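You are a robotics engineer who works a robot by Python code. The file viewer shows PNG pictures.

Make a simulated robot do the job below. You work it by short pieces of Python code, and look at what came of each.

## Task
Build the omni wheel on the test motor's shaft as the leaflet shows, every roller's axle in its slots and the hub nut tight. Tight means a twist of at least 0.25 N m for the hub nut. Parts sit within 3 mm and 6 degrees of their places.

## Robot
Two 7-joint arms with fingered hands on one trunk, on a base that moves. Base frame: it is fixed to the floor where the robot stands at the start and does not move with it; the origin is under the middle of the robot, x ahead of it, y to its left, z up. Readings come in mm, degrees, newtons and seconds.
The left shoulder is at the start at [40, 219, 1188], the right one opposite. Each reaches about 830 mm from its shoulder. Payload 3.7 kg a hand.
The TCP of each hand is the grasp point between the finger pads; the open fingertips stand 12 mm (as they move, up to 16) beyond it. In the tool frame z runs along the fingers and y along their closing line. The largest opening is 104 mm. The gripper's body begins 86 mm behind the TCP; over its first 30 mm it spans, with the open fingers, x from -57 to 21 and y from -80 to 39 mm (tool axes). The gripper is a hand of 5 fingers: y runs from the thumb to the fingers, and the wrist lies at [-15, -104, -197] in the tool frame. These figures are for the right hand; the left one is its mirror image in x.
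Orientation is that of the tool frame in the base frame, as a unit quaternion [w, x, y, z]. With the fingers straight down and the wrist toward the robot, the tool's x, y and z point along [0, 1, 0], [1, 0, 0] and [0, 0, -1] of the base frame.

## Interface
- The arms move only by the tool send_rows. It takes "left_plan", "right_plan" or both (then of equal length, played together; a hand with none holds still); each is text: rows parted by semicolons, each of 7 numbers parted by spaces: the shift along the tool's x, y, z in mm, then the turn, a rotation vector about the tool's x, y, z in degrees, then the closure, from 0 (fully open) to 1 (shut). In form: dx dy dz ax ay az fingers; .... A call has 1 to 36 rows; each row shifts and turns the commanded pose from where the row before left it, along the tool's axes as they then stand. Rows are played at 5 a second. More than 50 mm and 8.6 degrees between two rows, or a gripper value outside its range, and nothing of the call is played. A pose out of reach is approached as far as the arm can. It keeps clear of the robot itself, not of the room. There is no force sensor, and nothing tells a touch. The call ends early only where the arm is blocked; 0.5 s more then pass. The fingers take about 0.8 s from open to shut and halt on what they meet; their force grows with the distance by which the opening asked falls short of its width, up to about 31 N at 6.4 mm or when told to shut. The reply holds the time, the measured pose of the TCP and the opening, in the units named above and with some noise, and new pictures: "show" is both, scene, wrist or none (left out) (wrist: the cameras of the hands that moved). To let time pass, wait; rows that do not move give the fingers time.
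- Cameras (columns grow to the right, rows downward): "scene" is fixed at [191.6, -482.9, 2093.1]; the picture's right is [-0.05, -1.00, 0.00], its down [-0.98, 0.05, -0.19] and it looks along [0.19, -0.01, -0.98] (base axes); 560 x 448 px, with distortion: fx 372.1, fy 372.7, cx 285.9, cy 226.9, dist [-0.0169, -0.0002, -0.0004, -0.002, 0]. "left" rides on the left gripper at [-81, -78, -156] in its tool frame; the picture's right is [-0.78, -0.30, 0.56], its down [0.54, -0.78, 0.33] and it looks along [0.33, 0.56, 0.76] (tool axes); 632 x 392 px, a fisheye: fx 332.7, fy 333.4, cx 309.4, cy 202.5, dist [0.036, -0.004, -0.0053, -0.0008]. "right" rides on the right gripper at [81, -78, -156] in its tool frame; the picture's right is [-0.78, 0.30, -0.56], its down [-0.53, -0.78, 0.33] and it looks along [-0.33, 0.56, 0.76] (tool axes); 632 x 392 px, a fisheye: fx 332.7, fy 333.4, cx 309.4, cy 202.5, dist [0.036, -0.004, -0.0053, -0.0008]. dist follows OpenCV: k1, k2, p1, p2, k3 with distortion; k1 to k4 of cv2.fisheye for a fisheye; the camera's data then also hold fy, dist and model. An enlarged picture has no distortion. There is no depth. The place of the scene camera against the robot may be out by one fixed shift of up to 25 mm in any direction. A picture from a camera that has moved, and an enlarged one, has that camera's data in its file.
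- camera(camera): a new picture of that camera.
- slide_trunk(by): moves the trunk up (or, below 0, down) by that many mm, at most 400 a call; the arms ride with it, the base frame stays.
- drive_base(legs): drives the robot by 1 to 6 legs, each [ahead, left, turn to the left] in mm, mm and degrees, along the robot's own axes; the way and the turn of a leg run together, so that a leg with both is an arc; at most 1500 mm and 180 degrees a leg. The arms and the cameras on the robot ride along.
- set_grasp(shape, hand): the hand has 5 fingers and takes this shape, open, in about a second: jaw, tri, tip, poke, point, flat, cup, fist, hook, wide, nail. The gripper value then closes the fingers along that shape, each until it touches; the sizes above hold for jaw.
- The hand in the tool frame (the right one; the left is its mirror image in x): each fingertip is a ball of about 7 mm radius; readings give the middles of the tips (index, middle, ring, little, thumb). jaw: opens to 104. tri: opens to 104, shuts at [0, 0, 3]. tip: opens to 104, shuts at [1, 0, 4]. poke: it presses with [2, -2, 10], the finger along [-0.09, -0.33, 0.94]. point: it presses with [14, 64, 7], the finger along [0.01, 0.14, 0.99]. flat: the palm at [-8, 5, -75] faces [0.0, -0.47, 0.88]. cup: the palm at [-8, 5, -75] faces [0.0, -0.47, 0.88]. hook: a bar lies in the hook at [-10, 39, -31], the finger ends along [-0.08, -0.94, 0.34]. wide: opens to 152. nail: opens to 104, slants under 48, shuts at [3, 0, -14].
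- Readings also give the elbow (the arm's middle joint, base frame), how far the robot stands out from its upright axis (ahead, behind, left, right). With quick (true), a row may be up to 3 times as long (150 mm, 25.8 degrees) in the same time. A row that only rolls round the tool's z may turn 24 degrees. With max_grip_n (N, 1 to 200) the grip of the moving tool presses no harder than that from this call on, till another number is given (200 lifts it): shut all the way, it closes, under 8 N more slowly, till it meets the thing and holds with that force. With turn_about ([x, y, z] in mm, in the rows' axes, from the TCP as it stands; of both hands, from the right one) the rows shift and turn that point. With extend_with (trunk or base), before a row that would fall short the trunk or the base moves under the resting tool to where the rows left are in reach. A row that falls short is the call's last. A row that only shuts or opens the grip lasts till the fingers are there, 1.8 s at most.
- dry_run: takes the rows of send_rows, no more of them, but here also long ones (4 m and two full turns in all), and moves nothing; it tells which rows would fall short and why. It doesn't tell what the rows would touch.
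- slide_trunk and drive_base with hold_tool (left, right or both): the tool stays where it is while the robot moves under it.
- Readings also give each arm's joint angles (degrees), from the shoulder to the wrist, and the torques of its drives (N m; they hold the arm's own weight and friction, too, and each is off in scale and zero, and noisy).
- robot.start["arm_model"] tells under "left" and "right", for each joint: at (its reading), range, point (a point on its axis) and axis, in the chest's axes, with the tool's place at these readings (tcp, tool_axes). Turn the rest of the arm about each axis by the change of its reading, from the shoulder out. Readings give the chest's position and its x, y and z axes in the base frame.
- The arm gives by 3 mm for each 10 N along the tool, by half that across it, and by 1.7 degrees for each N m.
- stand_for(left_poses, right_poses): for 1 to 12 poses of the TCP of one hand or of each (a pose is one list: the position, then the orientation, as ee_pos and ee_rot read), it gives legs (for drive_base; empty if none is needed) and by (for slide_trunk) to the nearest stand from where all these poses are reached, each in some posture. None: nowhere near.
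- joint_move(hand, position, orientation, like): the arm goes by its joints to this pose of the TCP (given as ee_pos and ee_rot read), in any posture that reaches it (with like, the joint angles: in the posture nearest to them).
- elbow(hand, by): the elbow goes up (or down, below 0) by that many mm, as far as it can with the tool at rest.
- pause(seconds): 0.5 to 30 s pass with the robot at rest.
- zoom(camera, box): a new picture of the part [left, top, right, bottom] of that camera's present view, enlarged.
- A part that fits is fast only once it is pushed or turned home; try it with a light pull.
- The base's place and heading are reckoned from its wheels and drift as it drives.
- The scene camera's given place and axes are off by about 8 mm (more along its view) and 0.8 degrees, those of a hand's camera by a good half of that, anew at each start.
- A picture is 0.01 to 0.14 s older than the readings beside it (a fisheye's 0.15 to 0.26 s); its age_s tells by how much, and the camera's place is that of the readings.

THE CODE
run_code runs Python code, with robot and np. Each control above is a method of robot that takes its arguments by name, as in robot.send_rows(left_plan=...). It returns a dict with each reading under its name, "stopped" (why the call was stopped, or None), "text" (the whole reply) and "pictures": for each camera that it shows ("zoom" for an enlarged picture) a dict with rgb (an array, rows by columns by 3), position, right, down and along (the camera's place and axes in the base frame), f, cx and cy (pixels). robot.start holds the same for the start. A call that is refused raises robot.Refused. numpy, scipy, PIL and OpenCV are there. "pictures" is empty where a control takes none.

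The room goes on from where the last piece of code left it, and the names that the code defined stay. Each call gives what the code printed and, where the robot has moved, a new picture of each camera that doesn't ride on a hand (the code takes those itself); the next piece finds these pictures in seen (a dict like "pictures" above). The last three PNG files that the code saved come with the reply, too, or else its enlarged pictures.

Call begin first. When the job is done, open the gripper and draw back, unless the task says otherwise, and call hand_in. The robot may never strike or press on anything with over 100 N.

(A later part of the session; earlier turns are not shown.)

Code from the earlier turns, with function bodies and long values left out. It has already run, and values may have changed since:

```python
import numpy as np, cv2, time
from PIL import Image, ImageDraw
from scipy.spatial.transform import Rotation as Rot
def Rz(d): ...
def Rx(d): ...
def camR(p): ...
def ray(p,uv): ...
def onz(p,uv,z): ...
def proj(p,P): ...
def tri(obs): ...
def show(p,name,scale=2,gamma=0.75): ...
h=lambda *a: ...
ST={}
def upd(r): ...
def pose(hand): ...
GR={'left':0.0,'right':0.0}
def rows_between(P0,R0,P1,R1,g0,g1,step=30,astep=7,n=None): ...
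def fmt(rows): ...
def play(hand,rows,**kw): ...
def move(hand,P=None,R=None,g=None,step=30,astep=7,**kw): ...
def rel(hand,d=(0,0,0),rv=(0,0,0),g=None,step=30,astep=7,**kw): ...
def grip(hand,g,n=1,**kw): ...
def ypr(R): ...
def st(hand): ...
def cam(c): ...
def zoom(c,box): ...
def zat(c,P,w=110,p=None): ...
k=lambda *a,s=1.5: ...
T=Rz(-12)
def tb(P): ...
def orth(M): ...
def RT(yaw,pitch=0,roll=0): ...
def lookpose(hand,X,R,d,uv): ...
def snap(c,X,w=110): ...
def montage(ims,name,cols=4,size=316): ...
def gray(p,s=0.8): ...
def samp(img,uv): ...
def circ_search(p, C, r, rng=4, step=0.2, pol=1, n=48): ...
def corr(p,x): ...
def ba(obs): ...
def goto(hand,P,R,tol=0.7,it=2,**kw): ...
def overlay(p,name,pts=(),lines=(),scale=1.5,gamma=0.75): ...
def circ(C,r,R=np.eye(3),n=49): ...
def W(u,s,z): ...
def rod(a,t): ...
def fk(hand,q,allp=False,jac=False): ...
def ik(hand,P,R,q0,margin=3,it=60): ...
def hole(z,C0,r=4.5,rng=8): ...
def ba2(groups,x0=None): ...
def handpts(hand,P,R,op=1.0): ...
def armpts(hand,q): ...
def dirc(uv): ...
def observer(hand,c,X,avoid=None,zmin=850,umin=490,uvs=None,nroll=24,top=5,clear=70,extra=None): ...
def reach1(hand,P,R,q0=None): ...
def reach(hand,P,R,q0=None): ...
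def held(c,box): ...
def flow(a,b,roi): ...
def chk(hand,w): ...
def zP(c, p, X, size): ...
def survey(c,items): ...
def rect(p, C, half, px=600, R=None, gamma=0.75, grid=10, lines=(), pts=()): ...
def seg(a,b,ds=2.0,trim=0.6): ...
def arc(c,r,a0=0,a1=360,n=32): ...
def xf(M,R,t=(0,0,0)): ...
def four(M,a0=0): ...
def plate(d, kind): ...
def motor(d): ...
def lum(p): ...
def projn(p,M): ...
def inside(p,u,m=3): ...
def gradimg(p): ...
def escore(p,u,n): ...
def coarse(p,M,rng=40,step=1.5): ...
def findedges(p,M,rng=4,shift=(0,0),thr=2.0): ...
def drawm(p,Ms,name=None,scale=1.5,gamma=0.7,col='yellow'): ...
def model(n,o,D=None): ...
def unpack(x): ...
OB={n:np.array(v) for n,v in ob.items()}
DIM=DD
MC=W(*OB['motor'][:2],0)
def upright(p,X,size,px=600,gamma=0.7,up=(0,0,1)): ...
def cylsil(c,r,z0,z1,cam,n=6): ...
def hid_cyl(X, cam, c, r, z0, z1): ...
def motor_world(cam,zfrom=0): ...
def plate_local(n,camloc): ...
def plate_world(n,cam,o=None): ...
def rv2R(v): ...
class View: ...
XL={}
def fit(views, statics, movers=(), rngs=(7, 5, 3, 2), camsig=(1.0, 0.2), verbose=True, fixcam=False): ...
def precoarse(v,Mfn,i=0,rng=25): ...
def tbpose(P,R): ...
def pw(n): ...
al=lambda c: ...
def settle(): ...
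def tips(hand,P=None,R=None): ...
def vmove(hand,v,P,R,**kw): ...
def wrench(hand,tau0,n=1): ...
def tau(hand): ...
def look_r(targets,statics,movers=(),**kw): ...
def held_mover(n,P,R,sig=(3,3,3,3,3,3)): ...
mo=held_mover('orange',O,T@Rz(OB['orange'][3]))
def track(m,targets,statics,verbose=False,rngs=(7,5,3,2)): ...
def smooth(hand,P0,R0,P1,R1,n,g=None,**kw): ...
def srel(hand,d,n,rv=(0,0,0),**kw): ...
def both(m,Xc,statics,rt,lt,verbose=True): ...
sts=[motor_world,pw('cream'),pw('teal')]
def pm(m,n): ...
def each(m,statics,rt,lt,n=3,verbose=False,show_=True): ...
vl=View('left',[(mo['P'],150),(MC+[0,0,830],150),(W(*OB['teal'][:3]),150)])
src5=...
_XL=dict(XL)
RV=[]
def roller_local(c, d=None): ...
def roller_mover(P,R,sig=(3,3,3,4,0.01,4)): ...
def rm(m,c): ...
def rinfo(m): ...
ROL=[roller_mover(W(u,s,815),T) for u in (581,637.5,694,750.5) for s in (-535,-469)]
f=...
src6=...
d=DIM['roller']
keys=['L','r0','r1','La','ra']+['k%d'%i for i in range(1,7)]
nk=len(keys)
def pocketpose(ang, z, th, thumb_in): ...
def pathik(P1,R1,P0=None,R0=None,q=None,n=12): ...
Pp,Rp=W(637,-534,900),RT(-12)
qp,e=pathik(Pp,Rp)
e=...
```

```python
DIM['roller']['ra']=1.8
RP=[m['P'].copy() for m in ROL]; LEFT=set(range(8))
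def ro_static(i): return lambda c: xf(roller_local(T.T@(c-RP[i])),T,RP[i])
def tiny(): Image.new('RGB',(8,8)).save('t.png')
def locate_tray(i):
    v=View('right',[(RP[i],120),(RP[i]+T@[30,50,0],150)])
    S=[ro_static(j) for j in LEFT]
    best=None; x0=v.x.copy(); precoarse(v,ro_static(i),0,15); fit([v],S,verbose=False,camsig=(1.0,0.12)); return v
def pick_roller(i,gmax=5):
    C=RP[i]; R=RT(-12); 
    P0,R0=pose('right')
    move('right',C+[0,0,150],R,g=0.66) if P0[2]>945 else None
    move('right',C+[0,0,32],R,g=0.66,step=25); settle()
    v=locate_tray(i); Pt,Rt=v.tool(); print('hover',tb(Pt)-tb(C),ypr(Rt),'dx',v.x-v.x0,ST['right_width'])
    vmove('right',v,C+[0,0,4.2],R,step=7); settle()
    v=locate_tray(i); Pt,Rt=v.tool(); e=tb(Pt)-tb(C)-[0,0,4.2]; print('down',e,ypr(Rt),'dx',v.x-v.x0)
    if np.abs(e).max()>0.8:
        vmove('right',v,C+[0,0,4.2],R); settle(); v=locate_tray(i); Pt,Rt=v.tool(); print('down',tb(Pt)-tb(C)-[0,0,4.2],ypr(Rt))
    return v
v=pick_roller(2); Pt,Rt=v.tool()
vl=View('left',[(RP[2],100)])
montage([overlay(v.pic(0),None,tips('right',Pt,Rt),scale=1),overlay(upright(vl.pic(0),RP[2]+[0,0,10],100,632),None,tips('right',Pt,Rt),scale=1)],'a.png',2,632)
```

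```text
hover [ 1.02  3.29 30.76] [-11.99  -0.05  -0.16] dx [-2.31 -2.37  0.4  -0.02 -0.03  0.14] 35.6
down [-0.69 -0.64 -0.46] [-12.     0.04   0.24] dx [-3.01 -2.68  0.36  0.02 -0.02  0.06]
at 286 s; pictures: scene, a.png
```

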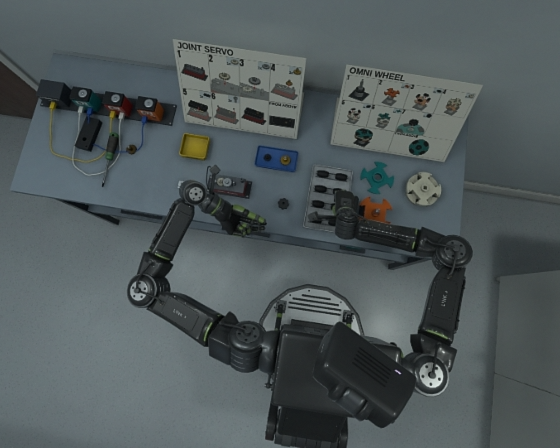

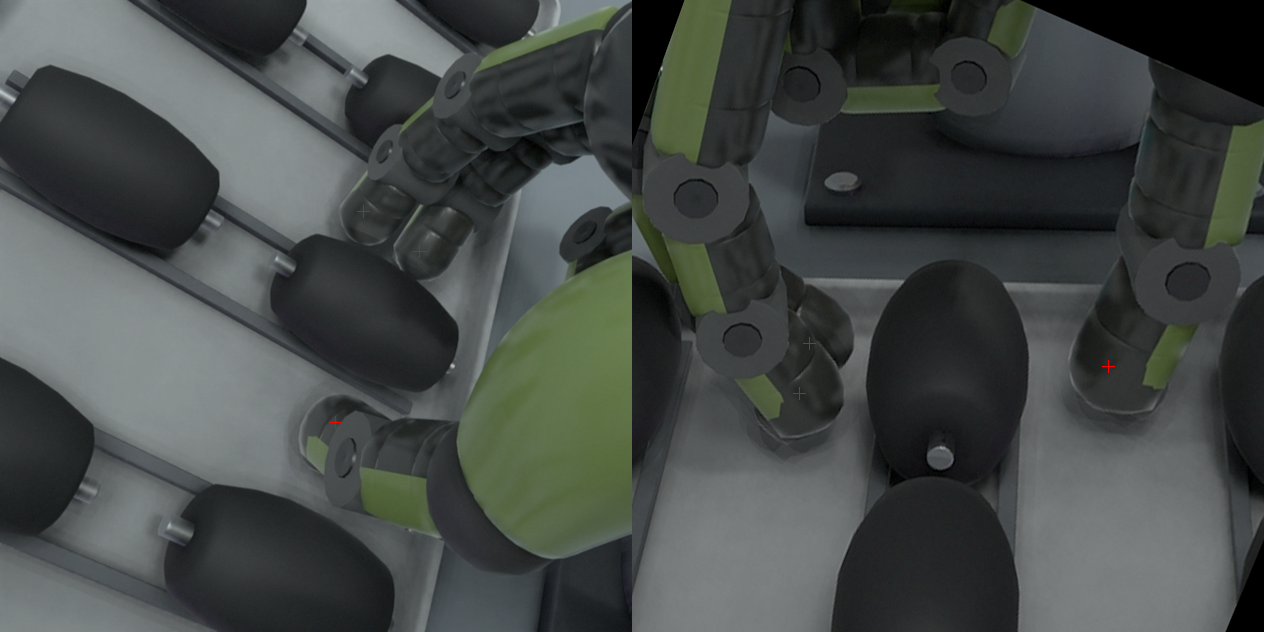

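```python
def inhand(m,verbose=True,first=False):
    # roller pose in the tool frame, from the right camera alone
    P,R=pose('right'); v=View('right',[(P+R@[0,0,4],75)]); Pt,Rt=v.tool()
    m['P']=Pt+Rt@m['rel'][0]; m['R']=Rt@m['rel'][1]
    fit([v],[],[m],verbose=False,fixcam=True,rngs=(12,8,5,3,2) if first else (8,5,3,2))
    m['rel']=(Rt.T@(m['P']-Pt),Rt.T@m['R']); a=m['rel'][1][:,1]
    if verbose: print('t',ST['time_s'],'w',ST['right_width'],'in hand',m['rel'][0],'axis',np.degrees(a[1:]),'inl',m['inl'],'sd',m['sd'])
    return v
grip('right',0.76,n=2,max_grip_n=5); grip('right',1.0,n=4); settle(); print(ST['right_fingertips'])
mr=roller_mover(RP[2],T); mr['rel']=(Rt.T@(RP[2]-Pt),Rt.T@T); print(mr['rel'][0])
v=inhand(mr,first=True)
rel('right',[0,0,8],step=4); settle()
for i in range(8):
    v=inhand(mr); upd(robot.pause(seconds=1))
v=inhand(mr)
vl=View('left',[(RP[2],100)])
montage([drawm(v.pic(0),[rm(mr,v.pos())],None,1),show(upright(vl.pic(0),RP[2]+[0,0,10],100,632),None,1)],'a.png',2,632)
```

```text
[[8.2, 17.9, 3.6], [-9.0, 18.0, 3.9], [-25.3, -5.2, -62.4], [-36.5, -5.5, -68.6], [0.2, -18.4, 3.7]]
[0.63 0.69 3.75]
t 289.1 w 23.2 in hand [ 0.51 -0.06  3.44] axis [0.89 0.21] inl [np.int64(59)] sd [0.15 0.14 0.28 0.46 0.01 0.26]
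t 290.5 w 23.1 in hand [ 0.4  -0.02  3.9 ] axis [1.66 0.77] inl [np.int64(54)] sd [0.15 0.13 0.27 0.41 0.01 0.22]
t 291.5 w 20.3 in hand [0.15 0.32 4.11] axis [1.41 1.34] inl [np.int64(39)] sd [0.18 0.16 0.32 0.53 0.01 0.29]
t 292.5 w 21.1 in hand [0.27 0.05 4.11] axis [0.1  1.96] inl [np.int64(51)] sd [0.15 0.13 0.28 0.47 0.01 0.25]
t 293.5 w 21.1 in hand [ 0.35 -0.02  4.07] axis [0.14 2.1 ] inl [np.int64(62)] sd [0.14 0.12 0.27 0.41 0.01 0.22]
t 294.5 w 21.1 in hand [ 1.06 -0.31  3.88] axis [0.35 0.33] inl [np.int64(58)] sd [0.15 0.12 0.28 0.48 0.01 0.24]
t 295.5 w 21.3 in hand [ 0.86 -0.    4.  ] axis [1.62 1.58] inl [np.int64(57)] sd [0.15 0.13 0.27 0.42 0.01 0.22]
t 296.5 w 21.3 in hand [ 0.86 -0.02  3.98] axis [1.62 1.5 ] inl [np.int64(57)] sd [0.15 0.12 0.27 0.42 0.01 0.22]
t 297.5 w 22.6 in hand [ 0.38 -0.21  3.76] axis [-0.04  1.2 ] inl [np.int64(57)] sd [0.16 0.13 0.29 0.41 0.01 0.21]
t 298.5 w 22.1 in hand [ 0.41 -0.3   3.6 ] axis [-0.19  1.05] inl [np.int64(60)] sd [0.15 0.14 0.29 0.41 0.01 0.21]
at 298 s; pictures: scene, a.png
```

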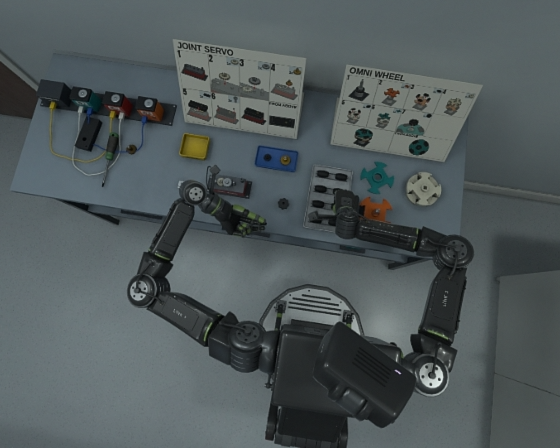

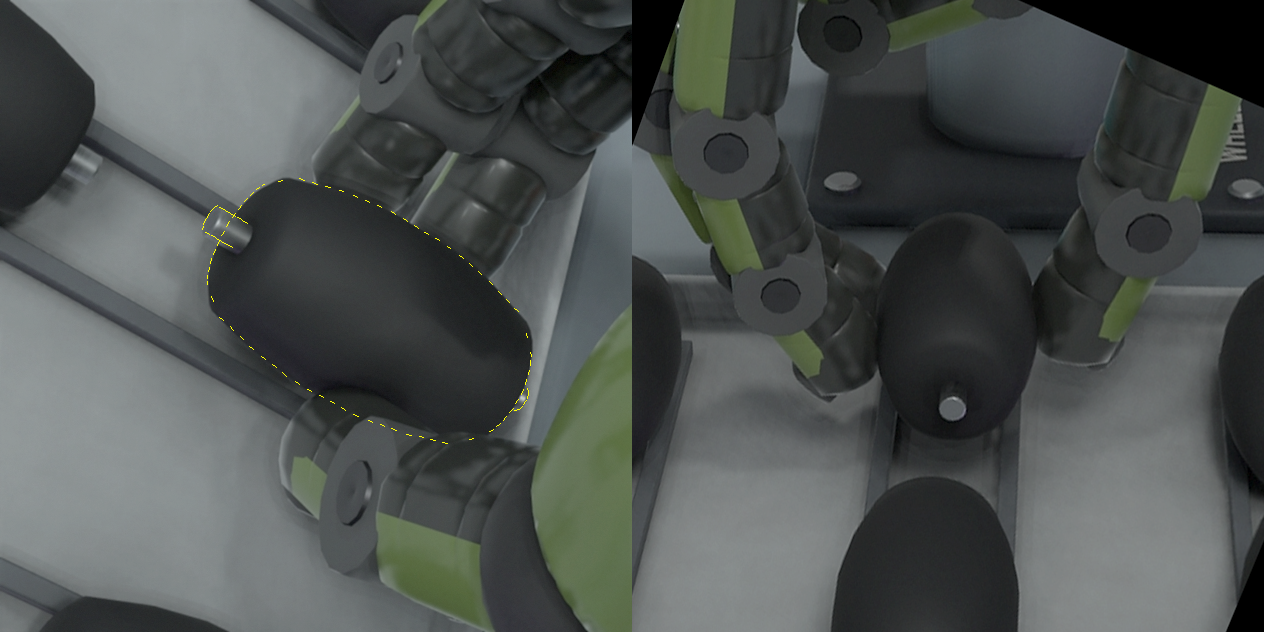

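```python
rel('right',[0,0,-6],step=3); settle()
play('right',[[0]*6+[0.79]],max_grip_n=200); settle()
for i in range(9):
    v=inhand(mr); upd(robot.pause(seconds=1))
print(ST['right_fingertips'])
v=inhand(mr)
drawm(v.pic(0),[rm(mr,v.pos())],'a.png',0.7)
```

```text
t 300.8 w 22.0 in hand [ 0.8 -0.7  4.1] axis [-0.36 -0.66] inl [np.int64(57)] sd [0.15 0.14 0.3  0.43 0.01 0.23]
t 301.9 w 23.6 in hand [ 0.69 -0.49  3.57] axis [0.36 0.89] inl [np.int64(55)] sd [0.15 0.15 0.29 0.42 0.01 0.23]
t 302.9 w 22.3 in hand [ 0.99 -0.3   2.39] axis [-0.14 -1.49] inl [np.int64(54)] sd [0.17 0.16 0.32 0.48 0.01 0.25]
t 303.9 w 22.3 in hand [ 0.87 -0.31  3.49] axis [ 0.59 -1.06] inl [np.int64(55)] sd [0.15 0.15 0.29 0.43 0.01 0.23]
t 304.9 w 22.5 in hand [0.74 0.1  3.1 ] axis [1.54 0.8 ] inl [np.int64(52)] sd [0.15 0.14 0.28 0.44 0.01 0.25]
t 305.9 w 21.6 in hand [0.67 0.17 3.4 ] axis [0.92 1.23] inl [np.int64(58)] sd [0.15 0.13 0.27 0.45 0.01 0.25]
t 306.9 w 23.4 in hand [0.54 0.48 4.22] axis [2.15 0.76] inl [np.int64(39)] sd [0.18 0.16 0.32 0.48 0.01 0.26]
t 307.9 w 20.8 in hand [ 0.43 -0.16  3.78] axis [1.7 0.6] inl [np.int64(56)] sd [0.15 0.13 0.27 0.45 0.01 0.25]
t 308.9 w 21.1 in hand [ 0.53 -0.28  4.14] axis [1.59 0.79] inl [np.int64(58)] sd [0.15 0.13 0.28 0.44 0.01 0.24]
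[[9.6, 18.4, 4.1], [-9.1, 18.6, 3.6], [-24.8, -5.9, -64.9], [-36.0, -7.3, -68.6], [-0.4, -17.9, 3.0]]
t 309.9 w 21.2 in hand [ 0.63 -0.25  3.39] axis [1.02 0.7 ] inl [np.int64(52)] sd [0.17 0.14 0.3  0.45 0.01 0.25]
at 310 s; pictures: scene, a.png
```

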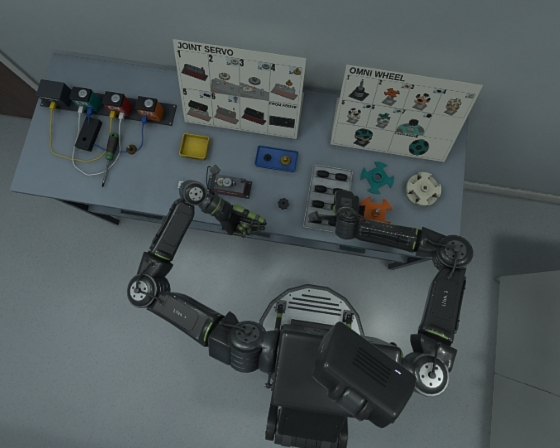

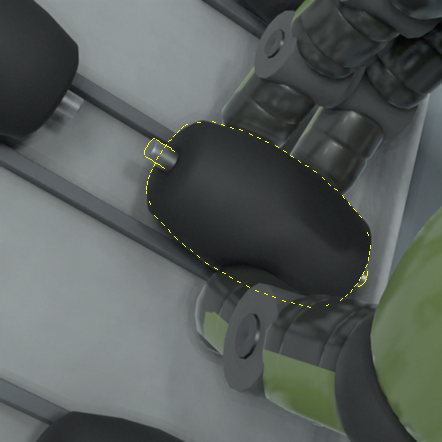

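```python
play('right',[[0]*6+[1.0]],max_grip_n=6); settle(); LEFT.discard(2)
BASE={'n':'orange'}
def seat(ang,dz=0):
    o=OB[BASE['n']]; Rp=T@Rz(o[3]+ang); return W(*o[:3])+Rp@[49.3,0,-2.4+dz],Rp
def toolfor(m,ang,ti,th,dz):
    C,Rp=seat(ang,dz); rad=Rp[:,0]; y=rad if ti else -rad; zz=np.array([0,0,-1.]); x=np.cross(y,zz)
    R0=np.c_[x,y,zz]; R0=rod(Rp[:,1],np.radians(th))@R0
    a=R0@m['rel'][1][:,1]; b=Rp[:,1]*np.sign(a@Rp[:,1]); ax=np.cross(a,b); s=np.linalg.norm(ax)
    R=(rod(ax/s,np.arcsin(s)) if s>1e-9 else np.eye(3))@R0
    return C-R@m['rel'][0],R
v=inhand(mr); print(mr['rel'])
Pq,Rq=toolfor(mr,0,True,28,15); print(tb(Pq),ypr(Rq))
srel('right',[0,0,128],10); chk('right',18)
P0,R0=pose('right'); smooth('right',P0,R0,np.r_[Pq[:2],945],Rq,10); chk('right',18)
P0,R0=pose('right'); smooth('right',P0,R0,Pq,Rq,6); settle(); chk('right',18); st('right')
```

```text
t 311.1 w 20.4 in hand [ 0.53 -0.05  4.12] axis [1.05 0.96] inl [np.int64(59)] sd [0.15 0.13 0.27 0.43 0.01 0.24]
(array([ 0.53, -0.05,  4.12]), array([[-0.02,  1.  ,  0.02],
       [ 1.  ,  0.02,  0.  ],
       [ 0.  ,  0.02, -1.  ]]))
[ 674.37 -660.73  884.96] [-10.23  27.99   1.51]
right P [ 521.6 -786.3  885.5] ypr [-10.13  28.24   1.64] w 20.8 q [87, 26, -89, 74, 82, -82, 49] t 317.8
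at 318 s; pictures: scene, 627_zoom.png
```

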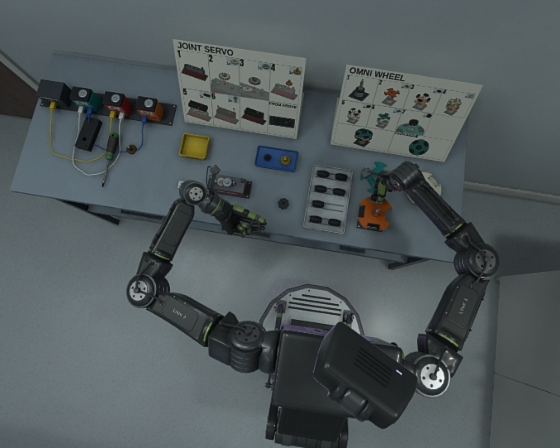

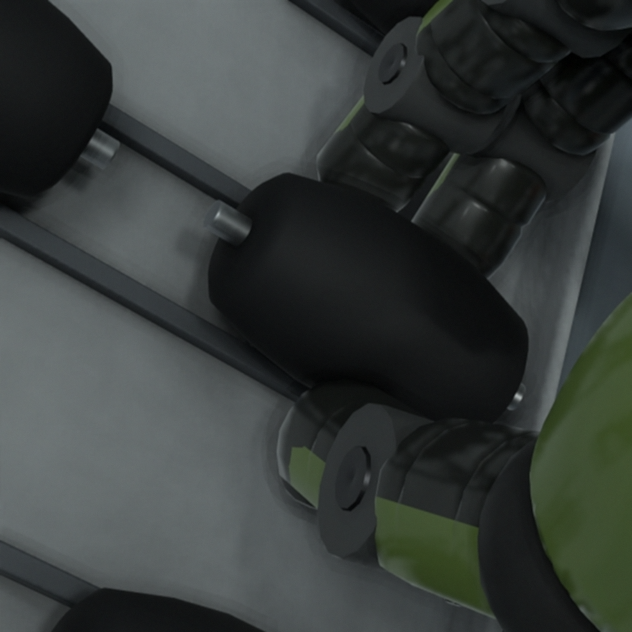

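```python
PLACED=[]
def base_static(c):
    M=plate_world(BASE['n'],c); return M
def rerr(m,ang):
    C,Rp=seat(ang); e=Rp.T@(m['P']-C); a=Rp.T@m['R'][:,1]; a*=np.sign(a[1])
    return np.r_[e,np.degrees(np.arctan2(-a[0],a[1])),np.degrees(np.arcsin(a[2]))]
def measure(m,ang,left=True,name='a.png',first=False,px=632):
    C,Rp=seat(ang); o=W(*OB[BASE['n']][:3]); P,R=pose('right'); Xr=P+R@m['rel'][0]
    vr=View('right',[((Xr+C)/2,80),(o,160)]); S=[base_static]+[(lambda c,q=q:rm(q,c)) for q in PLACED]
    precoarse(vr,base_static,1,15); fit([vr],S,verbose=False,camsig=(1.5,.15)); Pt,Rt=vr.tool()
    m['P']=Pt+Rt@m['rel'][0]; m['R']=Rt@m['rel'][1]
    fit([vr],[],[m],verbose=False,fixcam=True,rngs=(12,8,5,3,2) if first else (8,5,3,2)); print('t',ST['time_s'],'w',ST['right_width'],'R: rad,ax,z,yaw,tilt',rerr(m,ang),m['inl'])
    ims=[]
    if left:
        vl=View('left',[((Xr+C)/2,90),(o,150),(W(*OB['teal'][:3]),150)] if BASE['n']=='orange' or True else None)
        fit([vl],S+[motor_world],verbose=False,camsig=(2,.4)); XL['left']=vl.x.copy()
        m2=dict(m); fit([vr,vl],[],[m2],verbose=False,fixcam=True,rngs=(4,3,2)); print('   both:',rerr(m2,ang),m2['inl'])
        if m2['inl'][0]>0.7*m['inl'][0]: m.update(m2)
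        ims=[drawm(upright(vl.pic(0),(Xr+C)/2,75,px),[rm(m,vl.pos()),base_static(vl.pos())],None,1)]
    m['rel']=(Rt.T@(m['P']-Pt),Rt.T@m['R']); m['tool']=(Pt,Rt)
    if name: montage([drawm(vr.pic(0),[rm(m,vr.pos()),base_static(vr.pos())],None,1)]+ims,name,1+len(ims),px)
    return vr
vr=measure(mr,0,first=True); print(mr['rel'][0])
```

```text
t 317.8 w 20.8 R: rad,ax,z,yaw,tilt [ 0.91  1.08 14.17  1.3  -1.88] [np.int64(119)]
   both: [ 0.97  1.09 14.18  0.7  -1.61] [np.int64(111), np.int64(127)]
[ 0.62 -0.36  4.27]
at 318 s; pictures: a.png
```

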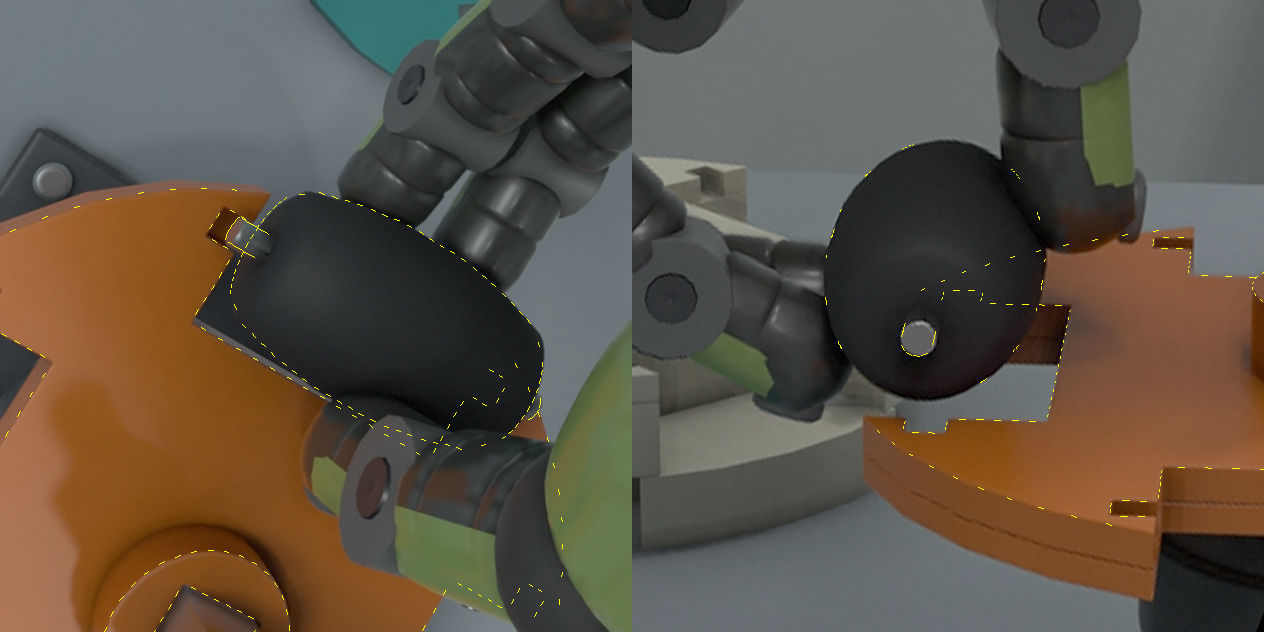

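```python
def correct(m,ang,dz,gain=1.0,rot=0.7,step=4,bias=(0,0)):
    C,Rp=seat(ang,dz); C=C+Rp@[bias[0],bias[1],0]; Pt,Rt=m['tool']
    a=m['R'][:,1]; b=Rp[:,1]*np.sign(a@Rp[:,1]); ax=np.cross(a,b); s=np.linalg.norm(ax); dR=rod(ax/s,np.arcsin(s)*rot) if s>1e-9 else np.eye(3)
    R1=dR@Rt; d=C-m['P']; d[:2]*=gain; P1=m['P']+d-R1@m['rel'][0]
    r=play('right',rows_between(Pt,Rt,P1,R1,GR['right'],GR['right'],step,3)); settle(); return r
correct(mr,0,13); vr=measure(mr,0,name=None)
correct(mr,0,5.5); vr=measure(mr,0); t0=tau('right')
```

```text
t 319.0 w 20.8 R: rad,ax,z,yaw,tilt [-0.25 -0.23 13.99  0.33 -1.11] [np.int64(119)]
   both: [-0.24 -0.29 13.89  0.24 -0.56] [np.int64(114), np.int64(128)]
t 320.5 w 20.8 R: rad,ax,z,yaw,tilt [-0.48 -0.06  4.83 -0.02 -1.73] [np.int64(106)]
   both: [-0.51  0.17  5.42 -0.09 -1.  ] [np.int64(99), np.int64(111)]
at 320 s; pictures: scene, a.png
```

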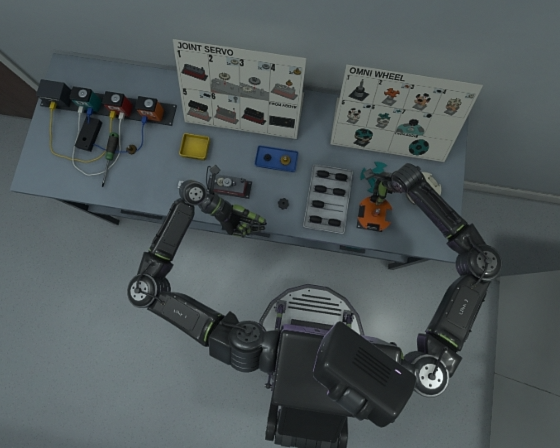

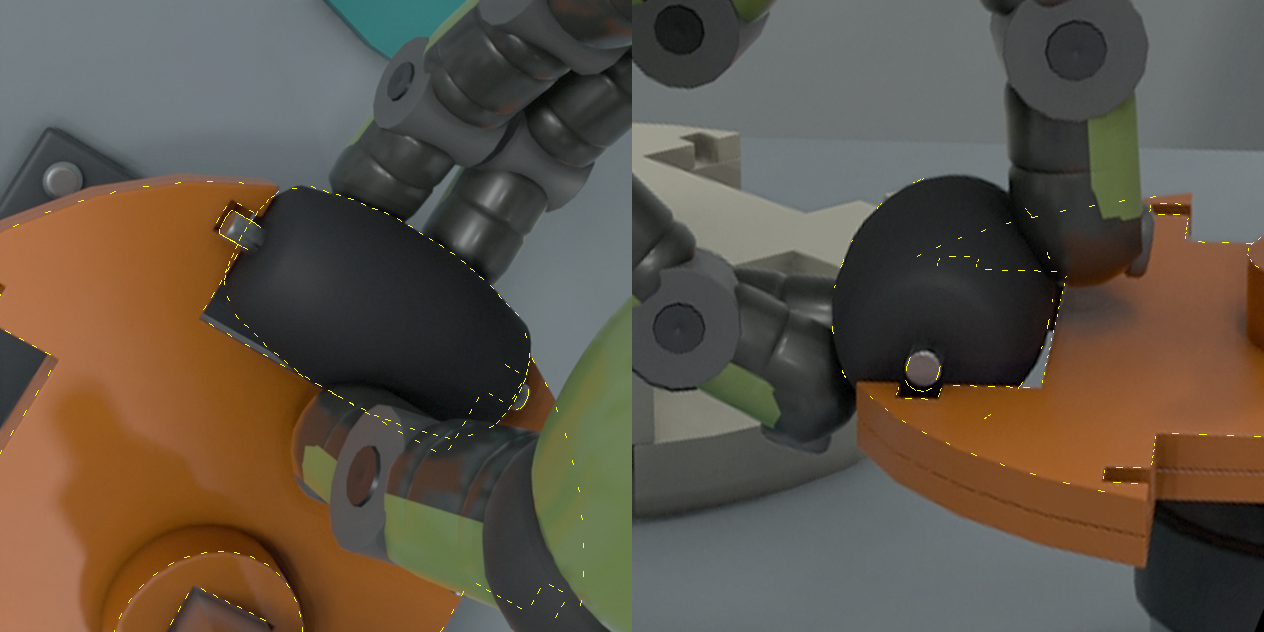

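```python
correct(mr,0,0.4,gain=0.7,step=2); print(wrench('right',t0)); vr=measure(mr,0)
```

```text
[ 0.24  0.32 -0.59]
t 321.8 w 20.1 R: rad,ax,z,yaw,tilt [ 0.15 -0.42 -0.15  0.35 -1.32] [np.int64(92)]
   both: [ 0.07 -0.14  0.33  0.61 -0.39] [np.int64(87), np.int64(105)]
at 322 s; pictures: scene, a.png
```

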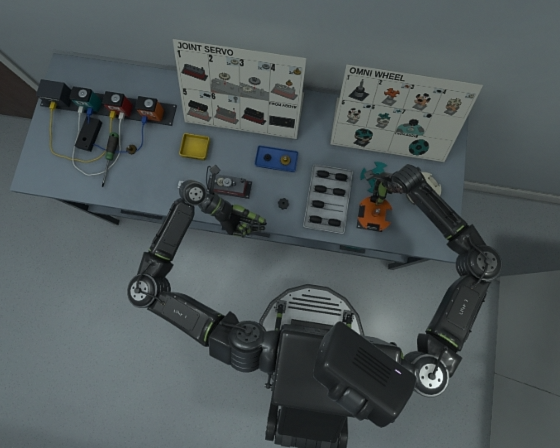

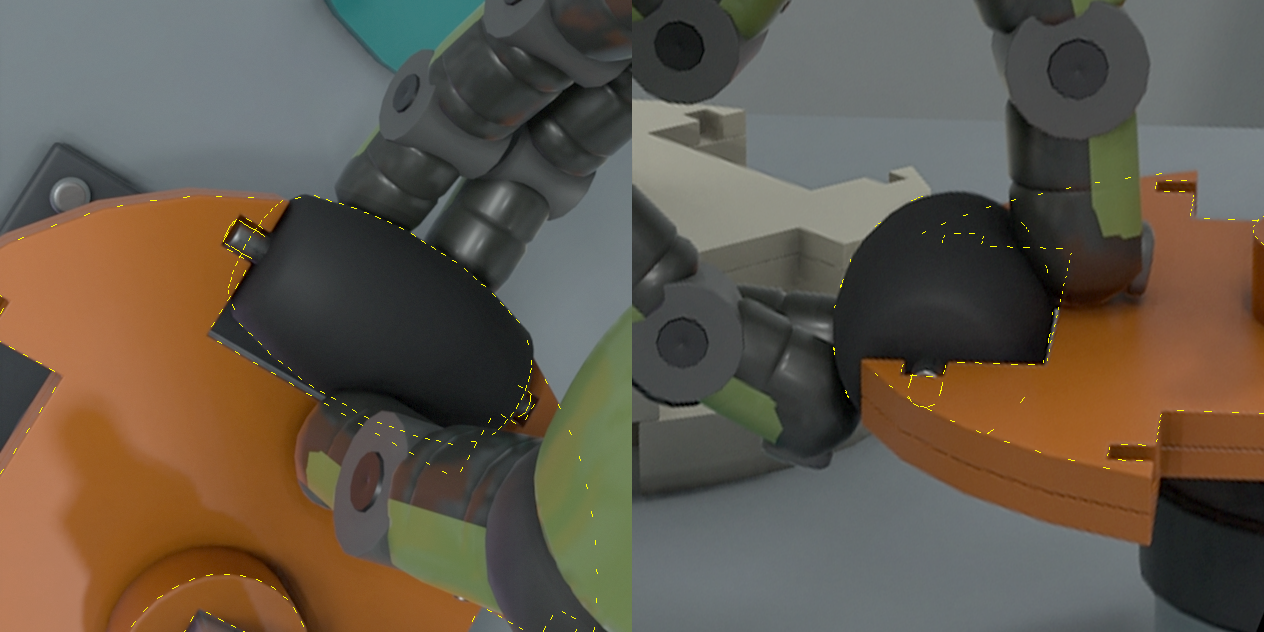

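```python
def release(m,ang,name='a.png',px=560,gopen=0.66):
    play('right',[[0]*6+[g] for g in (0.8,0.76,0.72,0.69,gopen)]); settle()
    play('right',[[0,0,-d,0,0,0,gopen] for d in (2,4,7,10,10)]); rel('right',[0,0,15],step=8); settle()
    C,Rp=seat(ang); o=W(*OB[BASE['n']][:3])
    vr=View('right',[(C,80),(o,160)]); vl=View('left',[(C,90),(o,150),(W(*OB['teal'][:3]),150)])
    S=[base_static]; precoarse(vr,base_static,1,15); fit([vr],S,verbose=False,camsig=(1.5,.15)); fit([vl],S+[motor_world],verbose=False,camsig=(2,.4))
    q=roller_mover(C,Rp); fit([vr,vl],[],[q],verbose=False,fixcam=True,rngs=(7,4,3,2)); print('released: rad,ax,z,yaw,tilt',rerr(q,ang),q['inl'])
    montage([show(vr.pic(0),None,1),show(upright(vl.pic(1),o,140,px),None,1)],name,2,px)
    return q
q=release(mr,0); PLACED.append(q)
```

```text
released: rad,ax,z,yaw,tilt [-0.05 -0.63  0.09  0.28 -0.18] [np.int64(120), np.int64(120)]
at 327 s; pictures: scene, a.png
```

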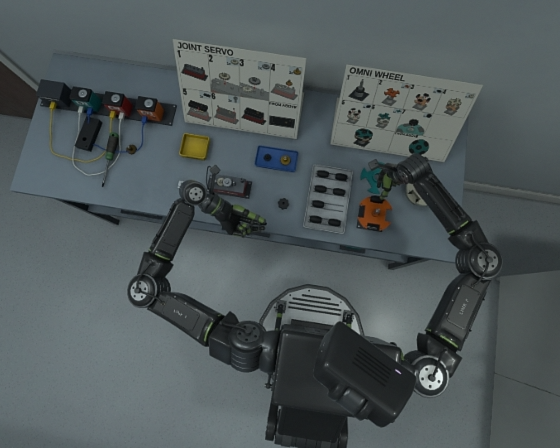

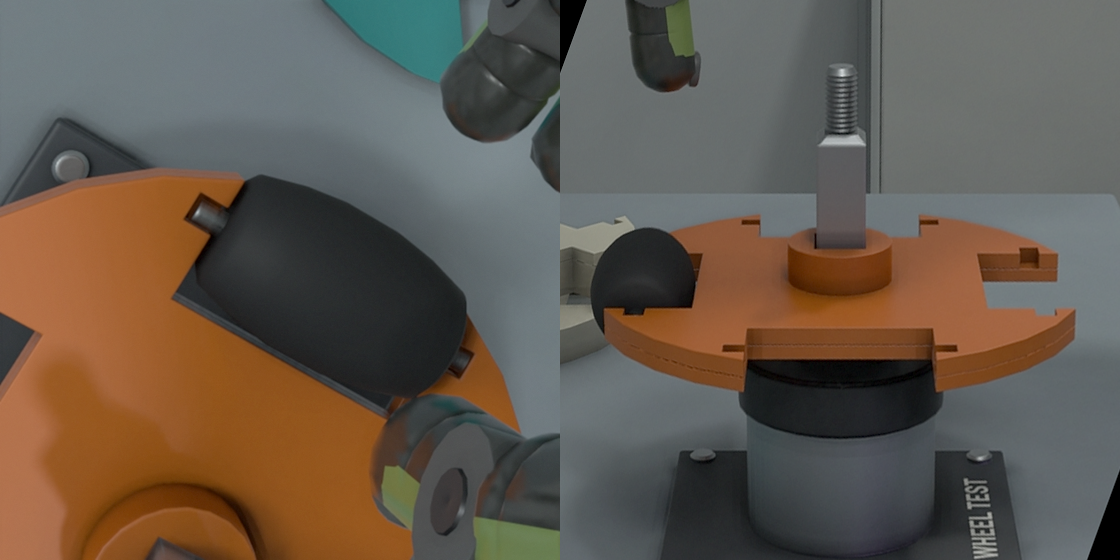

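```python
ims=[]
for j in (0,1,2):
    ims.append(rect(RV[j].pic(0),W(560,-550,812),25,400,grid=5))
for j in (0,1,2):
    ims.append(rect(RV[j].pic(1),W(770,-550,812),25,400,grid=5))
montage(ims,'a.png',3,400)
rel('left',T@[0,40,0]); settle(); st('left')
```

```text
left P [ 439.  -364.2  986.4] ypr [161.61  74.43  89.76] w 15.2 q [46, 73, -41, 90, 133, -99, 111] t 329.0
at 329 s; pictures: scene, a.png
```

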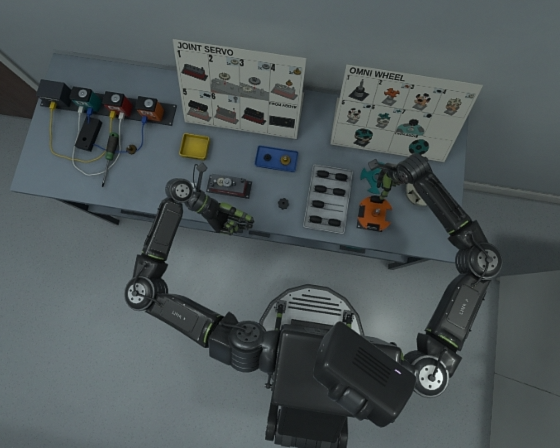

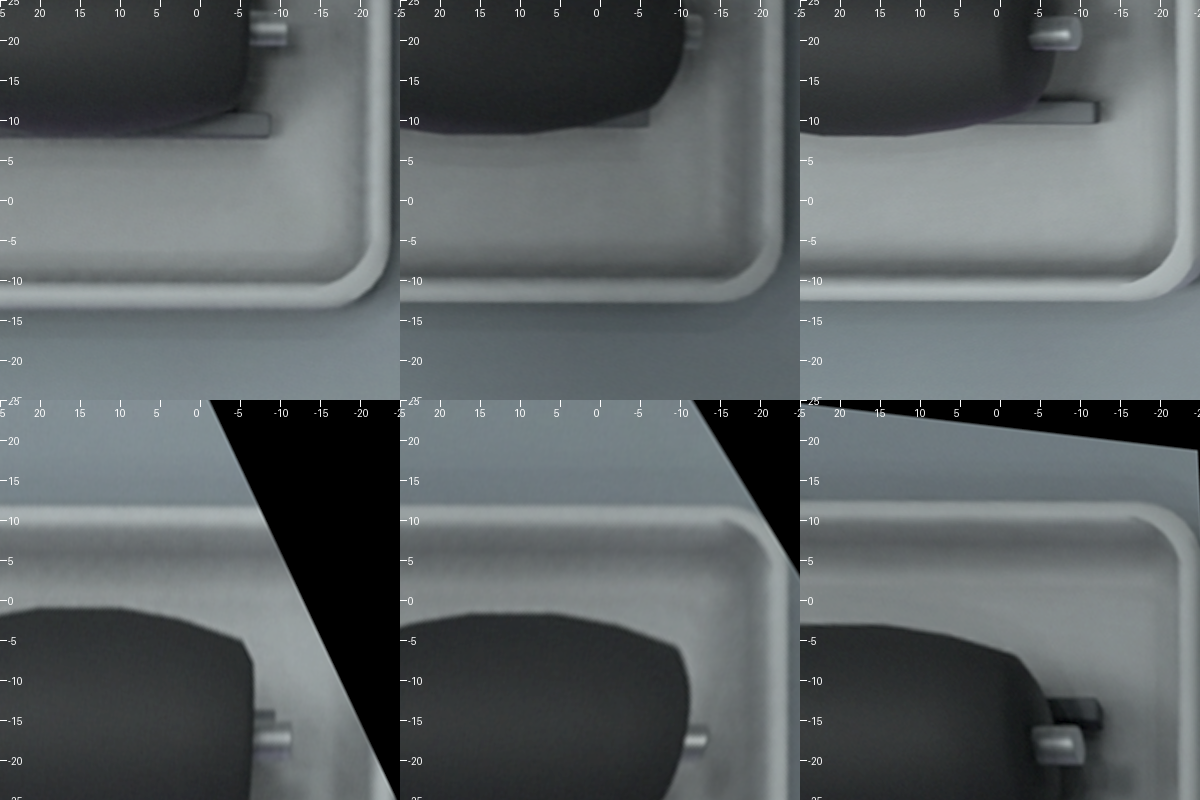

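```python
def transit(P1,R1,zsafe=950,g=None,hold=False):
    P0,R0=pose('right')
    def sm(Pa,Ra,Pb,Rb,g=None):
        ang=np.degrees(np.linalg.norm(Rot.from_matrix(Ra.T@Rb).as_rotvec())); L=np.linalg.norm(Pb-Pa)
        n=int(max(2,np.ceil(L/(15 if hold else 24)),np.ceil(ang/(4.5 if hold else 5.2))))
        r=smooth('right',Pa,Ra,Pb,Rb,n,g=g)
        if r.get('stopped'): raise SystemExit('stopped')
        if hold: chk('right',hold)
    if P0[2]<zsafe-3: sm(P0,R0,np.r_[P0[:2],zsafe],R0); P0=np.r_[P0[:2],zsafe]
    Pm=np.r_[P1[:2],max(zsafe,P1[2])]; sm(P0,R0,Pm,R1,g)
    P0,R0=pose('right'); sm(P0,R0,np.array(P1,float),R1); settle()
def pick_roller(i,zsafe=950):
    row=i//2; C=RP[i]; R=RT(-12); g=0.705 if row in(0,3) else 0.68; du={0:0.7,3:-0.3}.get(row,0.2)
    G=C+T@[du,0.3,4.2]
    transit(C+[0,0,32],R,zsafe,g=g)
    v=locate_tray(i); Pt,Rt=v.tool(); print('hover',tb(Pt)-tb(C),ypr(Rt),'dx',v.x-v.x0,ST['right_width'])
    vmove('right',v,G+[0,0,13],R,step=7); settle(); t0=tau('right')
    v=locate_tray(i); Pt,Rt=v.tool(); print('mid',tb(Pt)-tb(G))
    vmove('right',v,G,R,step=4); settle()
    v=locate_tray(i); Pt,Rt=v.tool(); e=tb(Pt)-tb(G); print('down',e,ypr(Rt),'F',wrench('right',t0))
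    if np.abs(e).max()>0.9:
        vmove('right',v,G,R); settle(); v=locate_tray(i); Pt,Rt=v.tool(); print('down',tb(Pt)-tb(G),ypr(Rt))
    grip('right',0.76,n=2,max_grip_n=6); grip('right',1.0,n=4); settle(); LEFT.discard(i)
    m=roller_mover(C,T); m['rel']=(Rt.T@(C-Pt)*[1,0,1],Rt.T@T)
    rel('right',[0,0,8],step=4); settle(); chk('right',18)
    v=inhand(m,first=True)
    if m['inl'][0]<30 or abs(m['rel'][0][2]-4)>2: drawm(v.pic(0),[rm(m,v.pos())],'a.png',1); raise SystemExit('check the hold')
    return m
def carry(m,ang,ti,th=28,zsafe=945,name='a.png'):
    mm=dict(m); mm['rel']=(m['rel'][0],np.array([[0,1,0],[1,0,0],[0,0,-1.]]))
    Pq,Rq=toolfor(mm,ang,ti,th,16); transit(Pq,Rq,zsafe,hold=18); st('right')
    return measure(m,ang,first=True,name=name,px=500)
mr=pick_roller(0); vr=carry(mr,180,False)
```

```text
hover [ 2.27  1.95 31.46] [-12.16  -0.02  -0.06] dx [-1.65 -1.49  0.93  0.06 -0.07  0.15] 30.8
mid [-0.43  0.25 13.19]
down [-0.1  -0.11 -0.8 ] [-11.71   0.19   0.25] F [-0.11 -0.38  0.74]
t 340.6 w 20.4 in hand [-0.59  0.27  4.41] axis [0.13 0.87] inl [np.int64(35)] sd [0.17 0.16 0.32 0.5  0.01 0.27]
right P [ 421.8 -766.4  886.4] ypr [-11.29 -27.98  -0.03] w 20.5 q [87, 38, -117, 136, 4, -94, 112] t 346.4
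t 346.4 w 20.5 R: rad,ax,z,yaw,tilt [-0.76 -0.18 15.37  0.06  2.05] [np.int64(121)]
   both: [-0.26 -0.46 15.66  0.73  1.61] [np.int64(120), np.int64(81)]
at 346 s; pictures: scene, a.png
```

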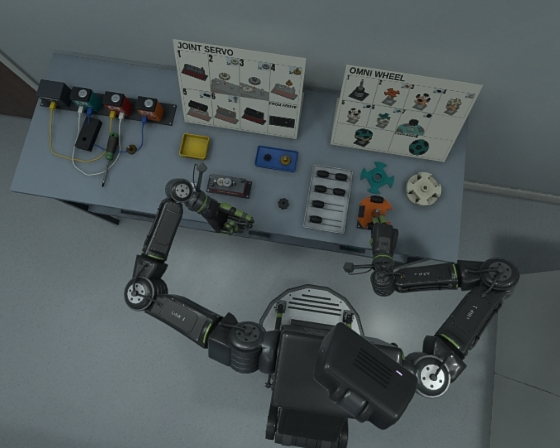

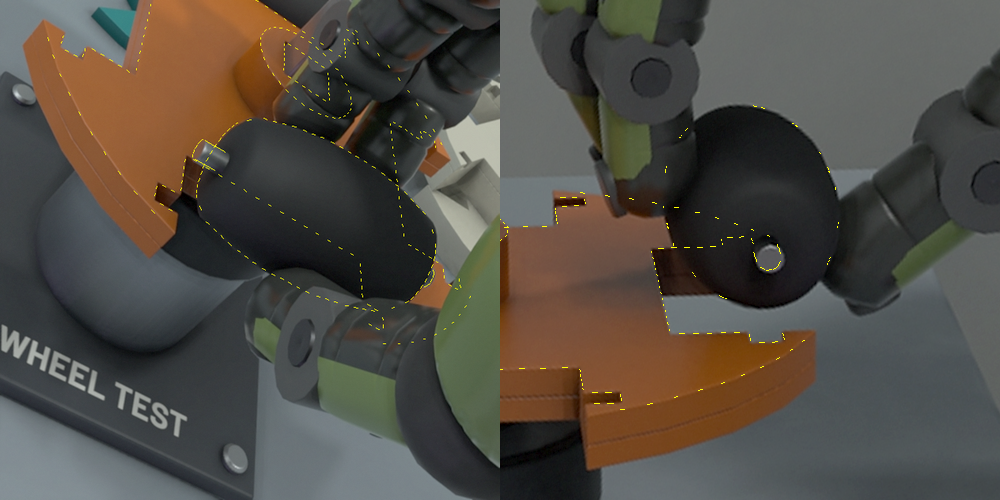

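```python
def insert(m,ang,final=0.4,name='a.png',left=True):
    for i in range(3):
        correct(m,ang,13,gain=0.9 if i==0 else 0.7); measure(m,ang,name=None,left=left); e=rerr(m,ang)
        if abs(e[1])<0.6 and abs(e[0])<0.9 and abs(e[3])<1.5 and abs(e[4])<2.5: break
    for i in range(4):
        correct(m,ang,5.7,gain=0.7); measure(m,ang,name=None,left=left); e=rerr(m,ang)
        if abs(e[1])<0.65 and abs(e[0])+0.42*abs(e[3])<0.95 and e[2]<7: break
    t0=tau('right'); correct(m,ang,final,gain=0.6,step=2); print('F',wrench('right',t0))
    return measure(m,ang,name=name,px=560,left=left)
vr=insert(mr,180)
```

```text
t 347.4 w 20.5 R: rad,ax,z,yaw,tilt [ 0.19  0.07 12.31 -0.37  1.06] [np.int64(124)]
   both: [ 0.7  -0.2  12.59  0.54  0.95] [np.int64(113), np.int64(93)]
t 348.6 w 20.5 R: rad,ax,z,yaw,tilt [ 1.07 -0.5   6.65  0.11  0.08] [np.int64(114)]
   both: [ 0.5  -0.14  6.16 -0.18  0.59] [np.int64(114), np.int64(87)]
F [-0.76 -0.52  3.19]
t 350.1 w 21.0 R: rad,ax,z,yaw,tilt [ 1.93  0.54  1.01 -0.62  0.72] [np.int64(116)]
   both: [ 1.86  0.57  0.97 -0.55  0.63] [np.int64(113), np.int64(41)]
at 350 s; pictures: scene, a.png
```

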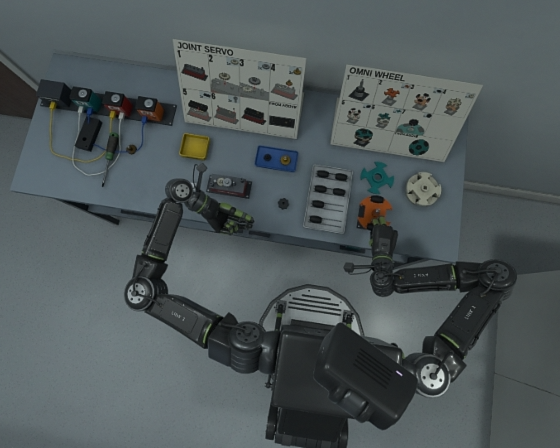

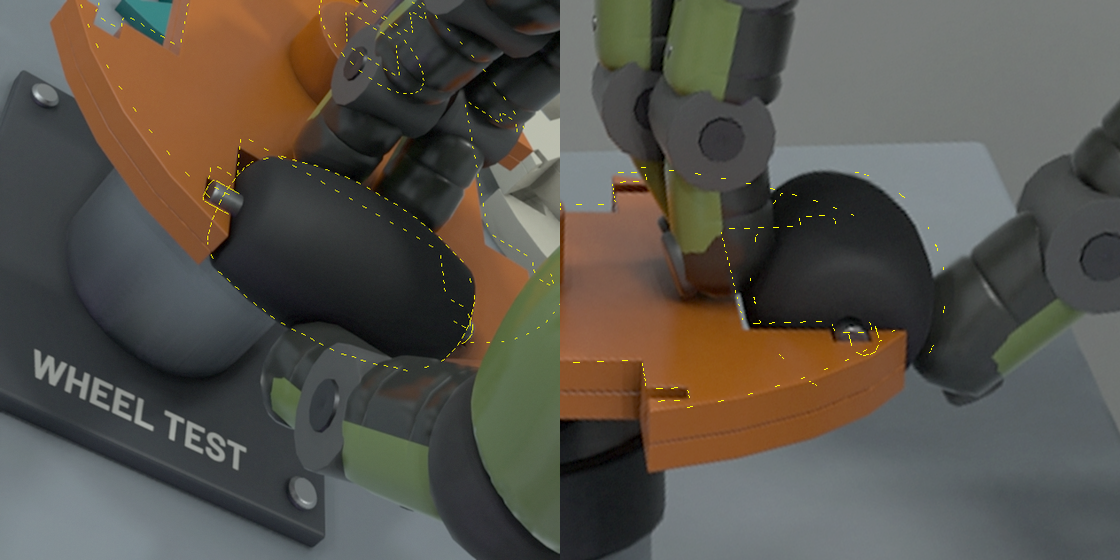

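```python
rel('right',[0,0,1.3]); settle(); vr=measure(mr,180,px=560)
```

```text
t 351.0 w 20.9 R: rad,ax,z,yaw,tilt [-0.13  0.42  2.27 -0.83  0.86] [np.int64(119)]
   both: [-0.22  0.51  2.18 -0.17  0.35] [np.int64(114), np.int64(55)]
at 351 s; pictures: scene, a.png
```

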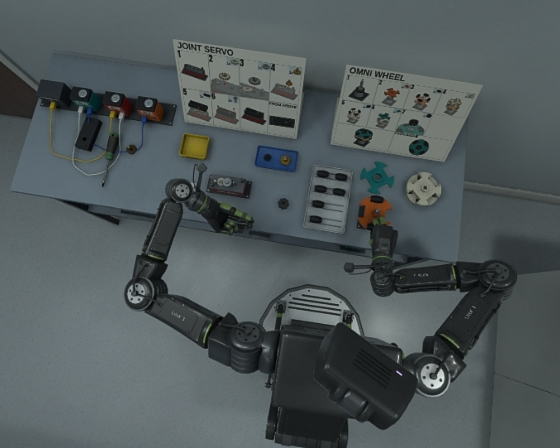

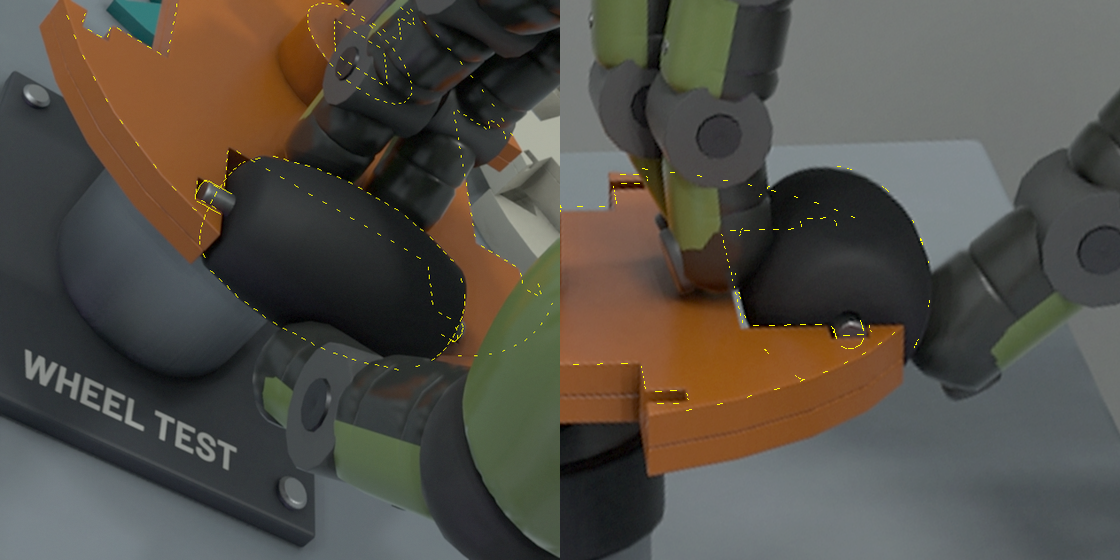

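```python
q=release(mr,180); PLACED.append(q)
```

```text
released: rad,ax,z,yaw,tilt [-0.37  0.41  0.29  0.79 -0.81] [np.int64(110), np.int64(78)]
at 356 s; pictures: scene, a.png
```

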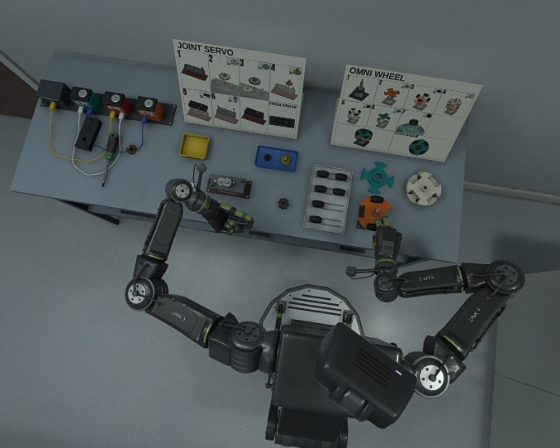

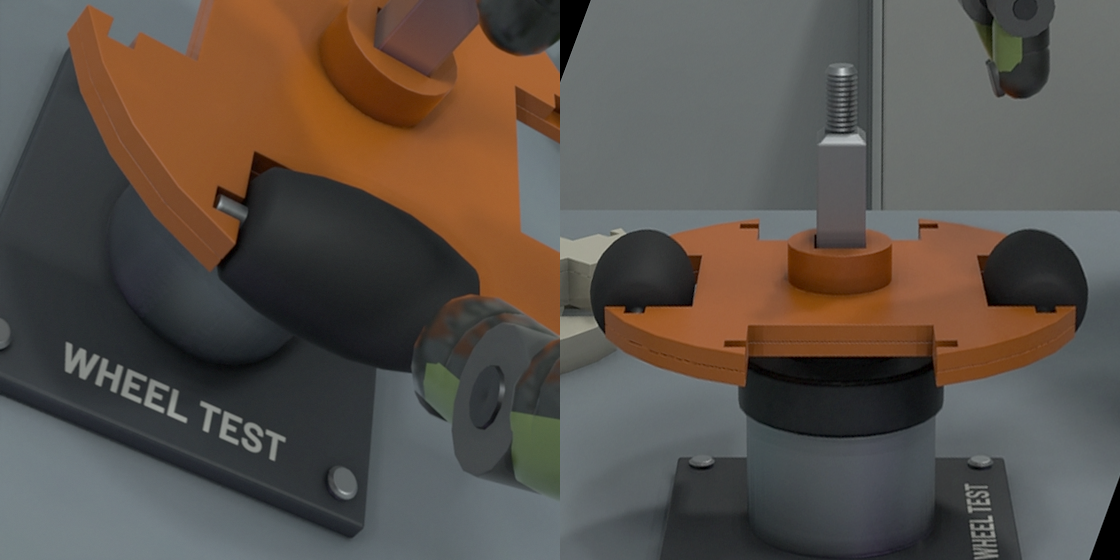

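```python
def refit_base():
    n=BASE['n']; o=W(*OB[n][:3]); vl=View('left',[(o,150),(MC+[0,0,820],150),(W(*OB['teal'][:3]),150)])
    m=held_mover(n,o,T@Rz(OB[n][3]),sig=(1,.3,1,1,1,2)); S=[motor_world,pw('teal')]+([pw('cream')] if n=='orange' else [])
    fit([vl],S,verbose=False,camsig=(2,.4)); XL['left']=vl.x.copy(); fit([vl],[],[m],verbose=False,fixcam=True); p=tbpose(m['P'],m['R']); print('base plate',p,m['inl']); return p
p=refit_base()
mr=pick_roller(4)
mm=dict(mr); mm['rel']=(mr['rel'][0],np.array([[0,1,0],[1,0,0],[0,0,-1.]]))
Pq,Rq=toolfor(mm,270,True,28,16); print(tb(Pq),ypr(Rq))
P0,R0=pose('right'); Pa=np.r_[P0[:2],945]; Pb=np.r_[Pq[:2],945]
rows=rows_between(P0,R0,Pa,R0,1,1,50,8)+rows_between(Pa,R0,Pb,Rq,1,1,50,8)+rows_between(Pb,Rq,Pq,Rq,1,1,50,8)
print(robot.dry_run(right_plan=fmt(rows))['text']); tiny()
```

```text
base plate [ 623.21 -660.59  868.85    0.51   -0.01   -0.12] [np.int64(399)]
hover [ 2.83  3.55 30.62] [-11.9   -0.12  -0.17] dx [-1.44 -1.2   1.02  0.04  0.02  0.06] 33.4
mid [-0.06 -0.21 12.66]
down [-0.31  0.55 -0.09] [-12.42   0.02   0.31] F [0.22 0.14 0.31]
t 367.9 w 23.3 in hand [-0.71 -0.49  3.95] axis [-1.54 -0.52] inl [np.int64(54)] sd [0.18 0.17 0.33 0.5  0.01 0.25]
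[ 624.32 -712.24  885.62] [-101.41   28.      0.  ]
every row is in reach
right fingertips at the last pose, as now bent (base frame): [[469.0, -842.0, 873.0], [451.0, -839.0, 873.0], [433.0, -847.0, 944.0], [421.0, -847.0, 949.0], [466.0, -810.0, 892.0]]
at 368 s; pictures: scene, t.png
```

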